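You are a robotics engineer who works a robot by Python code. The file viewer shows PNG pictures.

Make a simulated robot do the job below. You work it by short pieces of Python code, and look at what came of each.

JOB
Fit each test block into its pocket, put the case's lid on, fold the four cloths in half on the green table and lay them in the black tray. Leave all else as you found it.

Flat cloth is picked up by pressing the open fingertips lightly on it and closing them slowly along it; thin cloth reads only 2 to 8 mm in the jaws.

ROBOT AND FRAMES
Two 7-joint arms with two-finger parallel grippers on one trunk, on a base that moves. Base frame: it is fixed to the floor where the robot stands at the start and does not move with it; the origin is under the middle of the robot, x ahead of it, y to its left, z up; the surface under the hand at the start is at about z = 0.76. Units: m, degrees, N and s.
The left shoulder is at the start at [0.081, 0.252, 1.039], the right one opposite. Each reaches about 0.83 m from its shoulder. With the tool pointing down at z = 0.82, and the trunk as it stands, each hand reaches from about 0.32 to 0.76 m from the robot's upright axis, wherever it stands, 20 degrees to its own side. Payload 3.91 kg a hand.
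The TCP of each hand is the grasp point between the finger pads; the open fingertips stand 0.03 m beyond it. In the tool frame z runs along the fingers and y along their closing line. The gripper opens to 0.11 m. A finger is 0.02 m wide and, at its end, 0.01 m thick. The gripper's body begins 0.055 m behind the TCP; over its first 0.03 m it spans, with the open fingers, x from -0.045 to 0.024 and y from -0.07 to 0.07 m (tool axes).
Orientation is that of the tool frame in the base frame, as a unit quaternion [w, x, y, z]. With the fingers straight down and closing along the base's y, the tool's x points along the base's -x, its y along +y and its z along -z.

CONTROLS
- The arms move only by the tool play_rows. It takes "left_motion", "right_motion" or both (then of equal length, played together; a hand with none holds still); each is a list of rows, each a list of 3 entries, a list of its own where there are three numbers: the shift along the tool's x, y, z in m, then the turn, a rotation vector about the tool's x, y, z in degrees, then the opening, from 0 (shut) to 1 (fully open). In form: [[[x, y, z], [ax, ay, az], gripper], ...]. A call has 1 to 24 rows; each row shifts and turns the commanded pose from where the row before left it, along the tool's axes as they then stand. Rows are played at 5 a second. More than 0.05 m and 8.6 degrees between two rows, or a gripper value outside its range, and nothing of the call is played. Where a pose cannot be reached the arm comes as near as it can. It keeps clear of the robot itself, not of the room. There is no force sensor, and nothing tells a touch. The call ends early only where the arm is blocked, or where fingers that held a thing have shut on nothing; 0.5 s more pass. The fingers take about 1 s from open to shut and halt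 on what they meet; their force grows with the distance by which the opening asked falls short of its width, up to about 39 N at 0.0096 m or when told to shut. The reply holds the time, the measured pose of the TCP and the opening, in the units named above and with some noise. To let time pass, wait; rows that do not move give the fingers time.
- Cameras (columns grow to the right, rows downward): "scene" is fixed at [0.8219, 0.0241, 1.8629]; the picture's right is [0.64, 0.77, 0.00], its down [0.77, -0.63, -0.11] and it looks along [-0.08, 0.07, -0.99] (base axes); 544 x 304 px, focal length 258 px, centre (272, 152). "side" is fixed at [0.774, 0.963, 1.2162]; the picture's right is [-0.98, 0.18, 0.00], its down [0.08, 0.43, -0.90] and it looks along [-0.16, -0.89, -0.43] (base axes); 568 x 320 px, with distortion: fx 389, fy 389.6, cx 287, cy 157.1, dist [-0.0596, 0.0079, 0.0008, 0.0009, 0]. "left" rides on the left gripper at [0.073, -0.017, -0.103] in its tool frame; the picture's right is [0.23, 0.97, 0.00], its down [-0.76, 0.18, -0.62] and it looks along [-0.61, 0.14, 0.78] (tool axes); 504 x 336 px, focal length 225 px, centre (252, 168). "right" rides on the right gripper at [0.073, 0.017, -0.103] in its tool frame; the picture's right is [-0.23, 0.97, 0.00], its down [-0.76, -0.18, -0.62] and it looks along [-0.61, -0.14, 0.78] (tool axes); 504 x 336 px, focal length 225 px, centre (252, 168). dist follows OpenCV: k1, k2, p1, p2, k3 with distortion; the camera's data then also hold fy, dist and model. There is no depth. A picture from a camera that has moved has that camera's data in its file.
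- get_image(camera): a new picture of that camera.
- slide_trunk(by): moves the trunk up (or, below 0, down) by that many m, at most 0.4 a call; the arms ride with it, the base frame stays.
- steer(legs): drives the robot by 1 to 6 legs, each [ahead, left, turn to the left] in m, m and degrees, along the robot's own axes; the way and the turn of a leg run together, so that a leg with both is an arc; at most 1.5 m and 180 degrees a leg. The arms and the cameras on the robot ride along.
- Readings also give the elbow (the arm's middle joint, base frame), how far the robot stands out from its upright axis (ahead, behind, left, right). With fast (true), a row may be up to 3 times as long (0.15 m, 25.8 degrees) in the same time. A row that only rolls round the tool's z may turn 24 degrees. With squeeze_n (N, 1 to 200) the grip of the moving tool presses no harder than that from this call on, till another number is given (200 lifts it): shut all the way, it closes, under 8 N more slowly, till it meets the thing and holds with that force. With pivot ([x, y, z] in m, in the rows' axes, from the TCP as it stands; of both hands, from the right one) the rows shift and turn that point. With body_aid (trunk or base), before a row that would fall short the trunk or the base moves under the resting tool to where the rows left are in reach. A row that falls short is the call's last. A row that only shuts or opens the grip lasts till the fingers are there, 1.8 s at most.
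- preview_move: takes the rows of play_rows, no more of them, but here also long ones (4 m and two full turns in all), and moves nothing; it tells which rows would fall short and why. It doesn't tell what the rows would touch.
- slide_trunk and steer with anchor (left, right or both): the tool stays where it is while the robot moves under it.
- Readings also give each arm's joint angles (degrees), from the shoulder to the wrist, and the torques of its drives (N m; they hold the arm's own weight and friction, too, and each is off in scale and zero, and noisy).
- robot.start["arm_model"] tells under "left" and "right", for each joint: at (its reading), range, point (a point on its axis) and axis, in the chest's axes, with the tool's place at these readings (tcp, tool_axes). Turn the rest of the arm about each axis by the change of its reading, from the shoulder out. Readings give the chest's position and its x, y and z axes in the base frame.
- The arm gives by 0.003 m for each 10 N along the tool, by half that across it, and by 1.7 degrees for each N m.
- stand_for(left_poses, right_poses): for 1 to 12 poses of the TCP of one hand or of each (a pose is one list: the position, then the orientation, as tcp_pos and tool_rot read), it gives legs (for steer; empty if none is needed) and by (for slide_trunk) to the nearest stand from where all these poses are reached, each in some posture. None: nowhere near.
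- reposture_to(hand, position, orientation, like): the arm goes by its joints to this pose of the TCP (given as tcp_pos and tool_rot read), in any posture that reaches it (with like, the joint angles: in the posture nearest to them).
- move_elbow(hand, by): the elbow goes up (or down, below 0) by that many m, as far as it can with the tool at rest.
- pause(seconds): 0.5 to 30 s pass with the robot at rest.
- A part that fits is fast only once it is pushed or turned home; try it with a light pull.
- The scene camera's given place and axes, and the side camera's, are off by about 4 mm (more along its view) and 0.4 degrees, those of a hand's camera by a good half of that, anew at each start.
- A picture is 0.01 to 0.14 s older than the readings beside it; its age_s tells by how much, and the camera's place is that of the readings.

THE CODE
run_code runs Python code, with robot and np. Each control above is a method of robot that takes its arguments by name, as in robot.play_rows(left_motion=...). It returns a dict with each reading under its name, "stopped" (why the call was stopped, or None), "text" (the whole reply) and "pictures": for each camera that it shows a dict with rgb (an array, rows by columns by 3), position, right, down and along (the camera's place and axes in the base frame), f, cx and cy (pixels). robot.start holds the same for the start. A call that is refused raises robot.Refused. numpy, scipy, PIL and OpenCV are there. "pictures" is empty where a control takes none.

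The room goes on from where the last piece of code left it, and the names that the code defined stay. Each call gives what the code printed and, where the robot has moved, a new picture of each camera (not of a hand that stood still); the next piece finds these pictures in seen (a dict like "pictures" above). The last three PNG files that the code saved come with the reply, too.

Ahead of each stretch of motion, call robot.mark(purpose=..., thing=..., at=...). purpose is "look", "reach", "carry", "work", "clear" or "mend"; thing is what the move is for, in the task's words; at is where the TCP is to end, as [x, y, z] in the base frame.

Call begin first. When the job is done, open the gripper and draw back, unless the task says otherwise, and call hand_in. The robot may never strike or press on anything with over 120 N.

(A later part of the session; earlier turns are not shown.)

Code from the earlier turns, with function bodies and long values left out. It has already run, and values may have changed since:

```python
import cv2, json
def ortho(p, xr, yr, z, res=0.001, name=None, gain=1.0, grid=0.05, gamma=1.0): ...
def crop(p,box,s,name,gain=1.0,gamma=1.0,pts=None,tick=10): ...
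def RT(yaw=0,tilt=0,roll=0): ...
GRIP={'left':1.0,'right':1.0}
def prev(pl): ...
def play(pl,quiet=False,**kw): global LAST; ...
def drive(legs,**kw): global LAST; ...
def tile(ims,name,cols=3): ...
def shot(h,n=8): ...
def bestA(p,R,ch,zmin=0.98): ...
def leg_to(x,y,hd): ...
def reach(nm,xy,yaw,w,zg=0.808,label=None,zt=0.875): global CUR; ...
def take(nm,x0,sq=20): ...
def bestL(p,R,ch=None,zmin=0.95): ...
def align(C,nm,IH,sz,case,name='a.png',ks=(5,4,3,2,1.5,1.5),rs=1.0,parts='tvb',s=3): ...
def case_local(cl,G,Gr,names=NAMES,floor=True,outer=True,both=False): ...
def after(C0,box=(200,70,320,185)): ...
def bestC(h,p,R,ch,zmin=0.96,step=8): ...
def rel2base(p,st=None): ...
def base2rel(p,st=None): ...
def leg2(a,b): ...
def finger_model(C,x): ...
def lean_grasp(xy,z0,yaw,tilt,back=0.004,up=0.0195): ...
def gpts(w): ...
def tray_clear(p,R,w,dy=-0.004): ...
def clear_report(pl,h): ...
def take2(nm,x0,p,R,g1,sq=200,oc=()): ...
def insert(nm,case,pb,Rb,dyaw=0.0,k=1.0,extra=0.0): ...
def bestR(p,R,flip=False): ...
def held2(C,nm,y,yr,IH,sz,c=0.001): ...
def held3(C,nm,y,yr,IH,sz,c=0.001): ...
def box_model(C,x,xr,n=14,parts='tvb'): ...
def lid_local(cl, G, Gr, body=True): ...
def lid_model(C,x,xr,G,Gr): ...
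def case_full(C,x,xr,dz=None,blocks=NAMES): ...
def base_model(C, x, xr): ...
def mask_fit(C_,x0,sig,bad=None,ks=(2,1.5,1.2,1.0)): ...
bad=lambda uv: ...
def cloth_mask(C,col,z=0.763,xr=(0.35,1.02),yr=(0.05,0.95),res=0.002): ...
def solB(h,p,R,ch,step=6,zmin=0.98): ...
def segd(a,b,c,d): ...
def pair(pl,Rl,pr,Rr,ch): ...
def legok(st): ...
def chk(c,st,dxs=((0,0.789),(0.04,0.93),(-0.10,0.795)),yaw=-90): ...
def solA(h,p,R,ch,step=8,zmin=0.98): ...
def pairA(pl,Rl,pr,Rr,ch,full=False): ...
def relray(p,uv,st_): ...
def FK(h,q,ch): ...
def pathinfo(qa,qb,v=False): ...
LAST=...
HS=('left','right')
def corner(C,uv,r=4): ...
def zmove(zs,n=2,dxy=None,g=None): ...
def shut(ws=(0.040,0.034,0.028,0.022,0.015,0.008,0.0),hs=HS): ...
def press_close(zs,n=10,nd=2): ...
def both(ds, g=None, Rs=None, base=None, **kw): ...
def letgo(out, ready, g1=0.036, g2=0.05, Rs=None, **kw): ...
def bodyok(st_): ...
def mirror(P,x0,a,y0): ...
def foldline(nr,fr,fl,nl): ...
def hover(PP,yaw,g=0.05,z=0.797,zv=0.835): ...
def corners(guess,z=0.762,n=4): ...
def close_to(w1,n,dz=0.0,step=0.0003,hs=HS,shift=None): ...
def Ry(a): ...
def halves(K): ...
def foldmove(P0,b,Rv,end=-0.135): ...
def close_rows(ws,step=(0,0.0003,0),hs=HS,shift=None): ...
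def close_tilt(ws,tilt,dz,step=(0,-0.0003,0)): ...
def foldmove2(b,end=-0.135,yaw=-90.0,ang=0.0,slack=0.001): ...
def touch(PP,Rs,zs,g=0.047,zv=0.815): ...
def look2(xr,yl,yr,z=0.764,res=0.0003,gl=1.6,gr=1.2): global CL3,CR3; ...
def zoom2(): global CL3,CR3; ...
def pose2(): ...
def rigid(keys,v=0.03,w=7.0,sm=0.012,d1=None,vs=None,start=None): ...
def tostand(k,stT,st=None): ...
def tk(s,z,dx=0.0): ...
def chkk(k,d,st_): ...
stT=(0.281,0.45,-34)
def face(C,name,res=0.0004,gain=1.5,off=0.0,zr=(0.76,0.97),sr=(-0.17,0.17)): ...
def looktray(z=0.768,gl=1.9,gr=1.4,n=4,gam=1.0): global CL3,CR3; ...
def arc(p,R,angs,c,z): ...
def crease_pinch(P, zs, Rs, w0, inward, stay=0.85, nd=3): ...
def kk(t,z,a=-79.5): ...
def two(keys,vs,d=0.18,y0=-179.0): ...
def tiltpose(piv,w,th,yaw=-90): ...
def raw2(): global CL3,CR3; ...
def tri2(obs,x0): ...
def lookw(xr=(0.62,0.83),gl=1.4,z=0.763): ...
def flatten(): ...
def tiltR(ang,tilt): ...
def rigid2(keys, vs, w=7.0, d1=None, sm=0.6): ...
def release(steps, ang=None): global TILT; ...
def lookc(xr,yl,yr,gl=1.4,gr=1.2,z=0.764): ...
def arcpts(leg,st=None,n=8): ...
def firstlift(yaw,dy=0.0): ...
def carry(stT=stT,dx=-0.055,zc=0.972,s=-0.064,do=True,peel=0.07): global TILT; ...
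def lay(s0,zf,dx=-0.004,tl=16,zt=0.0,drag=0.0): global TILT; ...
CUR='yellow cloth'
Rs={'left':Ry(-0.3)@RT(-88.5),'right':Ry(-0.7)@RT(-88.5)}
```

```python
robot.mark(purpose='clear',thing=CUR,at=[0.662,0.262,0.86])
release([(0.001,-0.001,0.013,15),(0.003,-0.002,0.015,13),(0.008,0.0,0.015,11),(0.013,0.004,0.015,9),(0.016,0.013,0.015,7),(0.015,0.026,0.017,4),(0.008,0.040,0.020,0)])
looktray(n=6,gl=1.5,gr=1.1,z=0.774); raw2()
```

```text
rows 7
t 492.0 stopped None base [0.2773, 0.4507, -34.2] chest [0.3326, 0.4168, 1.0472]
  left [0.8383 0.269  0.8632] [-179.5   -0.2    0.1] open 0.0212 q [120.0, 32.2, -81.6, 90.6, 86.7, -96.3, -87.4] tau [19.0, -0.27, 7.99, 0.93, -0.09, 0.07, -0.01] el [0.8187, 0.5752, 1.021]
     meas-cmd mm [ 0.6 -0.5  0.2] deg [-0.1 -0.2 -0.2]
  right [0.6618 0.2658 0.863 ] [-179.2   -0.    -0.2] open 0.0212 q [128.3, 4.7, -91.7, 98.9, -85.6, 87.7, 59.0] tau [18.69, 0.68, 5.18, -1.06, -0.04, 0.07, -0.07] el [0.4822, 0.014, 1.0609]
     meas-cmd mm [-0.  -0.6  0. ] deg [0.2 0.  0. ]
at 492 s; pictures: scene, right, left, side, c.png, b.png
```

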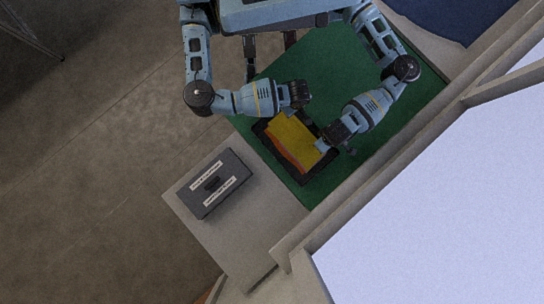

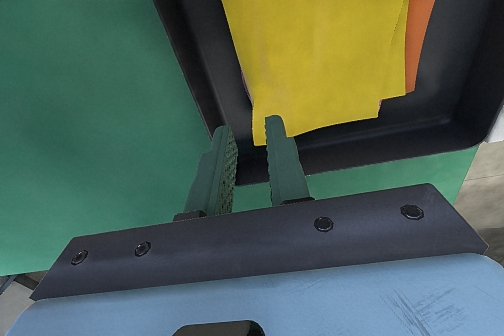

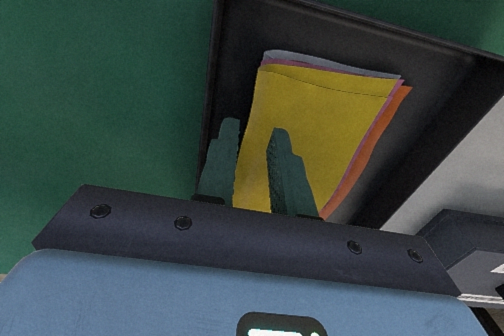

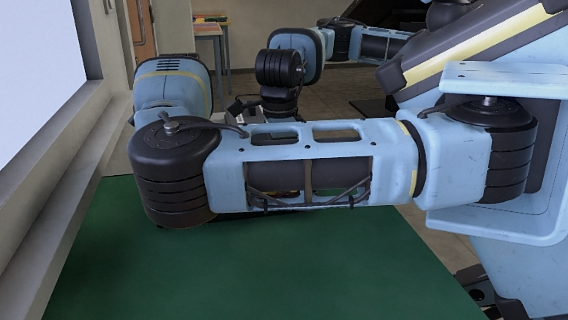

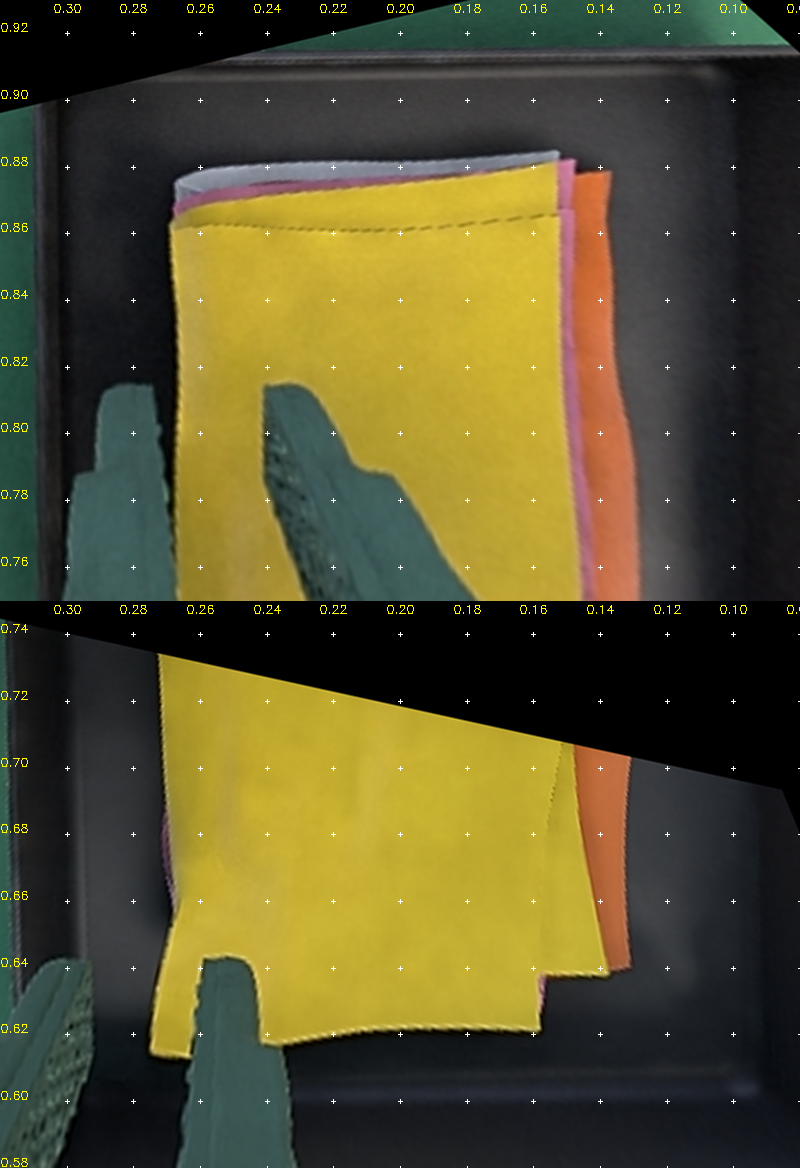

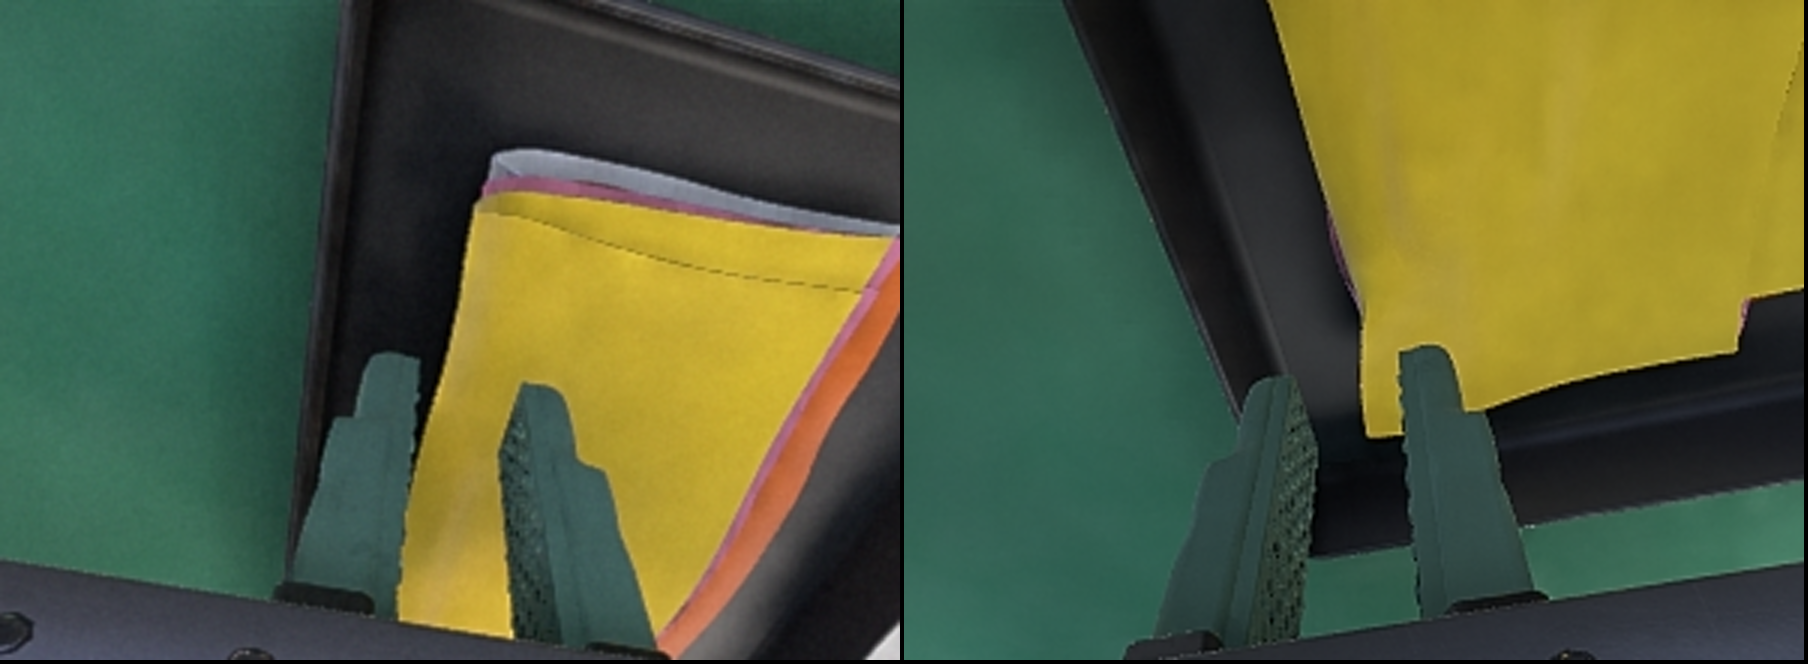

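```python
k0,d0=pose2(); TILT=0.0
pl=rigid2([(k0[0]-0.004,k0[1]+0.006,0.92,k0[3],0),(0.73,0.315,0.99,-80,0)],vs=[.025,.03],d1=0.21)
N=len(pl['left']); g0=GRIP['left']
for h in HS: pl[h]=[(a,b,min(1.0,g0+(1-g0)*(i+1)/(N-1))) for i,(a,b,c) in enumerate(pl[h])]
t=prev(pl); print(t,N,chkk((0.73,0.315,0.99,-80),0.21,LAST['robot x, y, heading']))
if 'every row is in reach' in t:
    robot.mark(purpose='clear',thing='black tray with the cloths',at=pl['right'][-1][0].tolist())
    play(pl)
    S=shot('scene',12); D=shot('side',12)
    S0=robot.start['pictures']['scene']
    tile([cv2.resize(np.clip(np.asarray(p['rgb'],np.float32)*1.4,0,255).astype(np.uint8)[0:304,120:500],None,fx=2.4,fy=2.4,interpolation=cv2.INTER_CUBIC) for p in(S0,S)],'a.png',2)
    crop(D,(140,85,340,240),7,'b.png',gain=1.6)
    ortho(S,(0.50,0.98),(-0.28,0.36),0.775,res=0.0006,name='c.png',gain=1.6,grid=0.05)
```

```text
every row is in reach 8 (21, 23, np.float64(0.21))
rows 8
t 494.2 stopped None base [0.2773, 0.4506, -34.2] chest [0.3331, 0.4167, 1.0465]
  left [0.8342 0.3327 0.9899] [-170.2    0.1    0.2] open 0.11 q [136.6, 41.0, -82.8, 96.9, 101.8, -103.9, -78.2] tau [17.48, -0.74, 7.53, -1.08, 0.03, -0.13, -0.12] el [0.8162, 0.631, 1.0989]
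     meas-cmd mm [ 0.8 -0.5 -0.1] deg [-0.2  0.1  0.1]
  right [0.6269 0.2956 0.9897] [-170.1   -0.1   -0.1] open 0.11 q [139.5, 2.9, -79.9, 100.5, -72.5, 97.3, 56.1] tau [17.06, 1.81, 4.8, -2.43, -0.07, -0.05, -0.09] el [0.4771, 0.0299, 1.1309]
     meas-cmd mm [ 0.3 -1.2 -0.3] deg [ 0.1 -0.1  0.1]
at 494 s; pictures: scene, right, left, side, a.png, b.png, c.png
```

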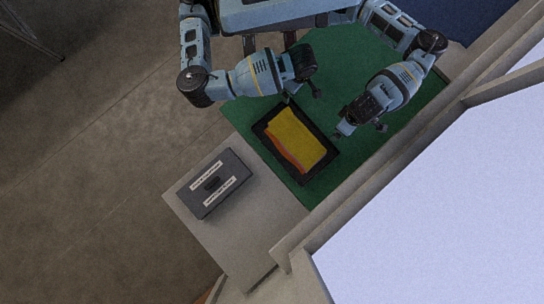

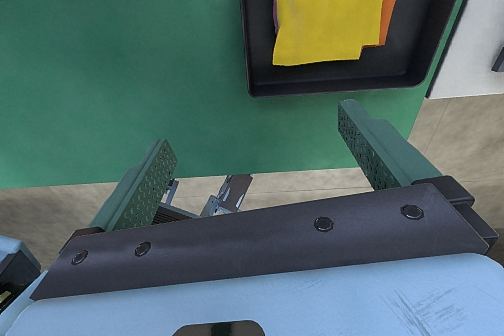

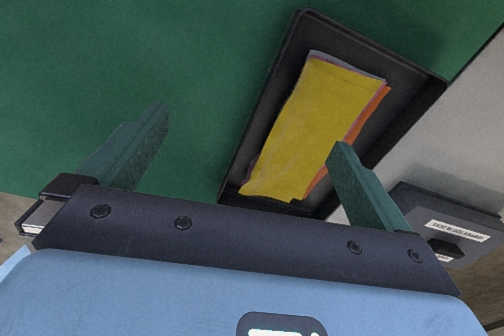

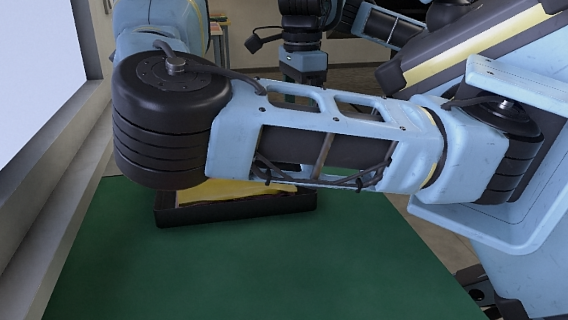

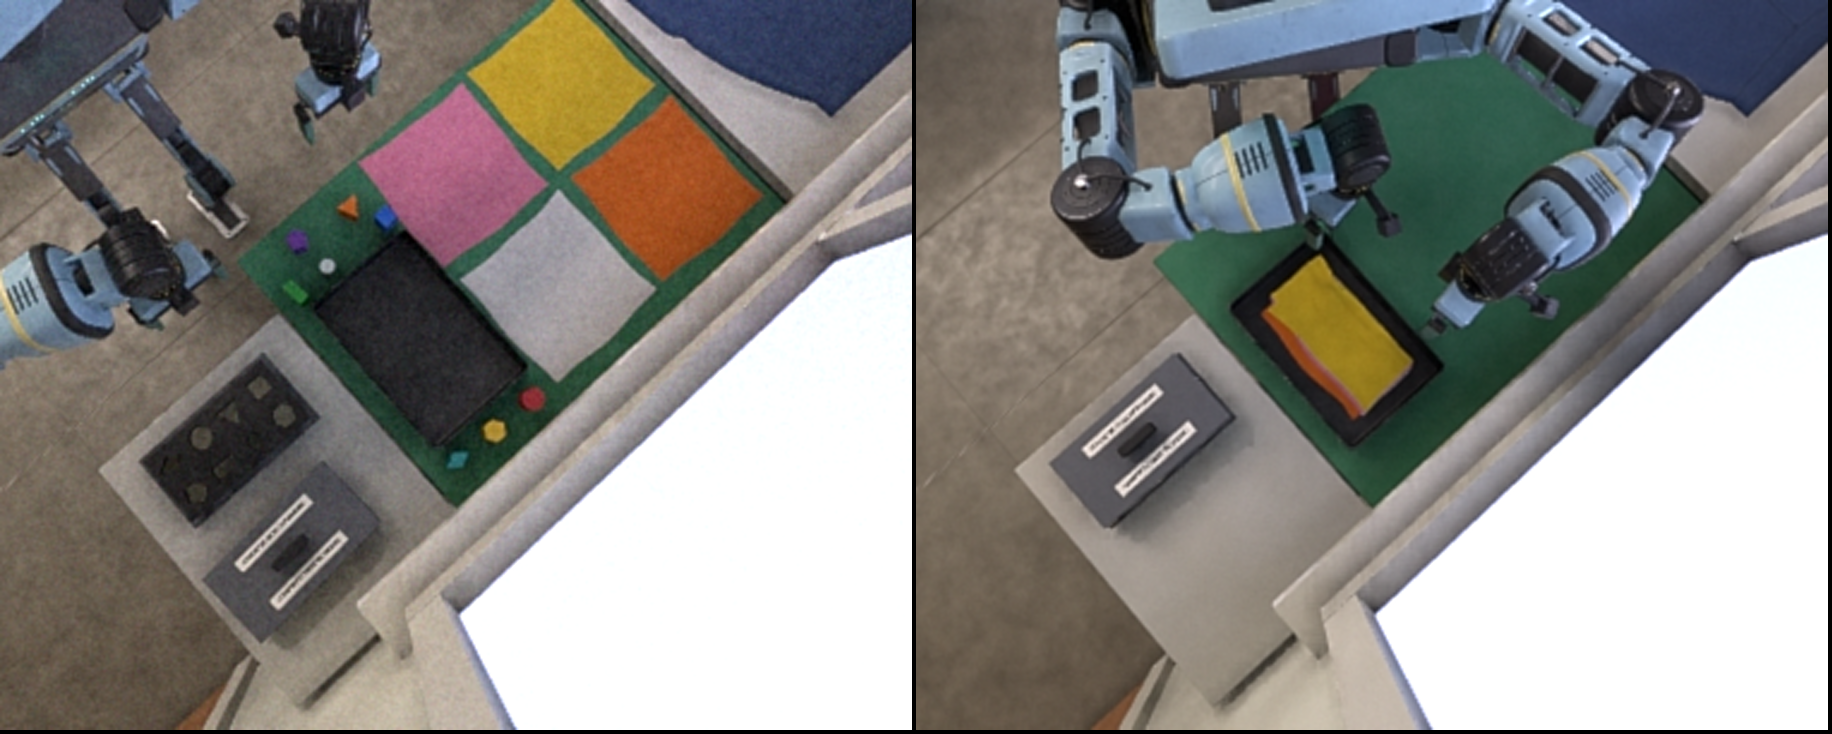

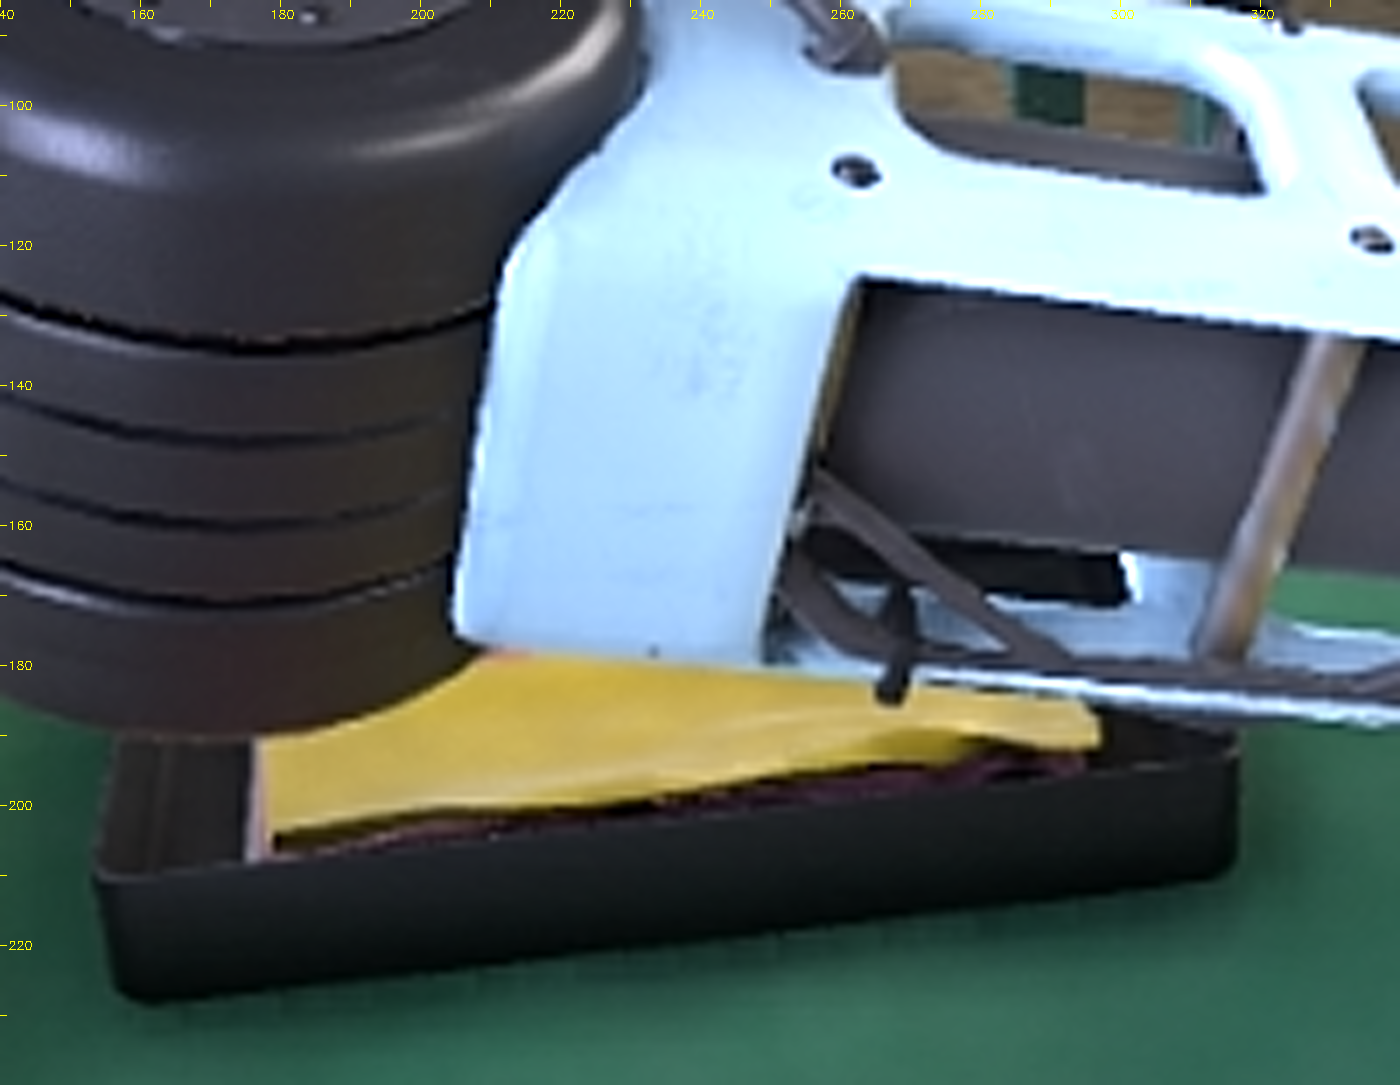

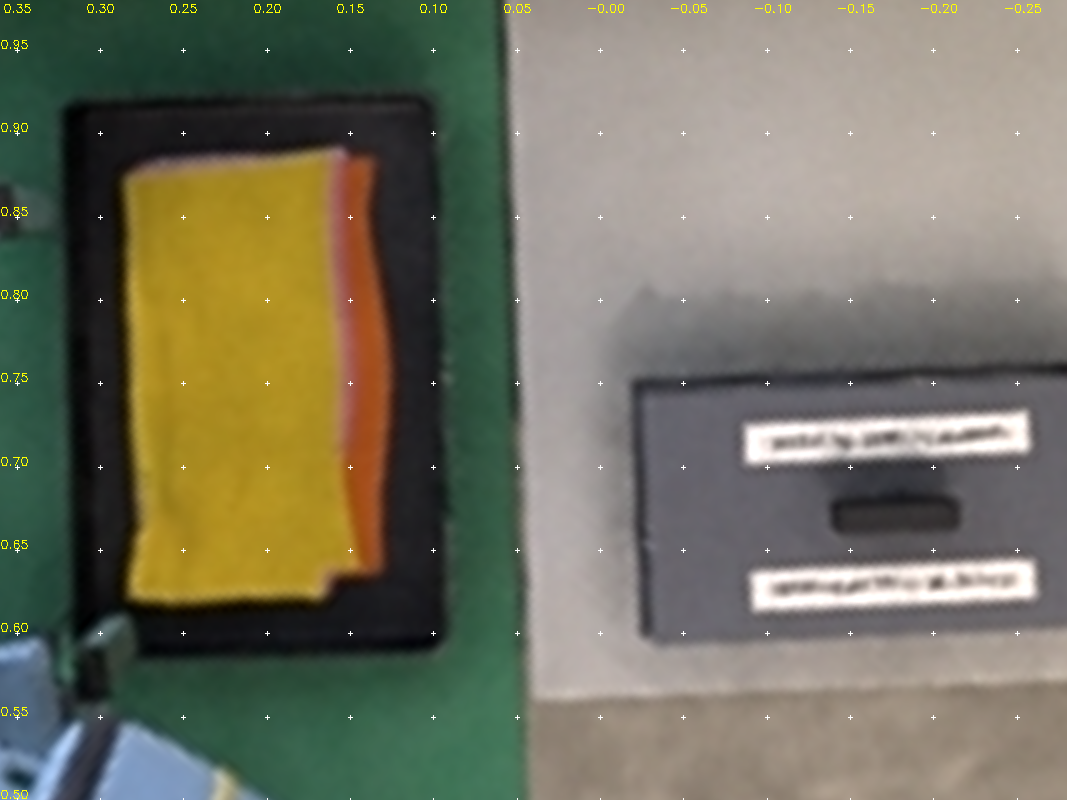

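Request:
hand_in()

```text
Handed in.
```

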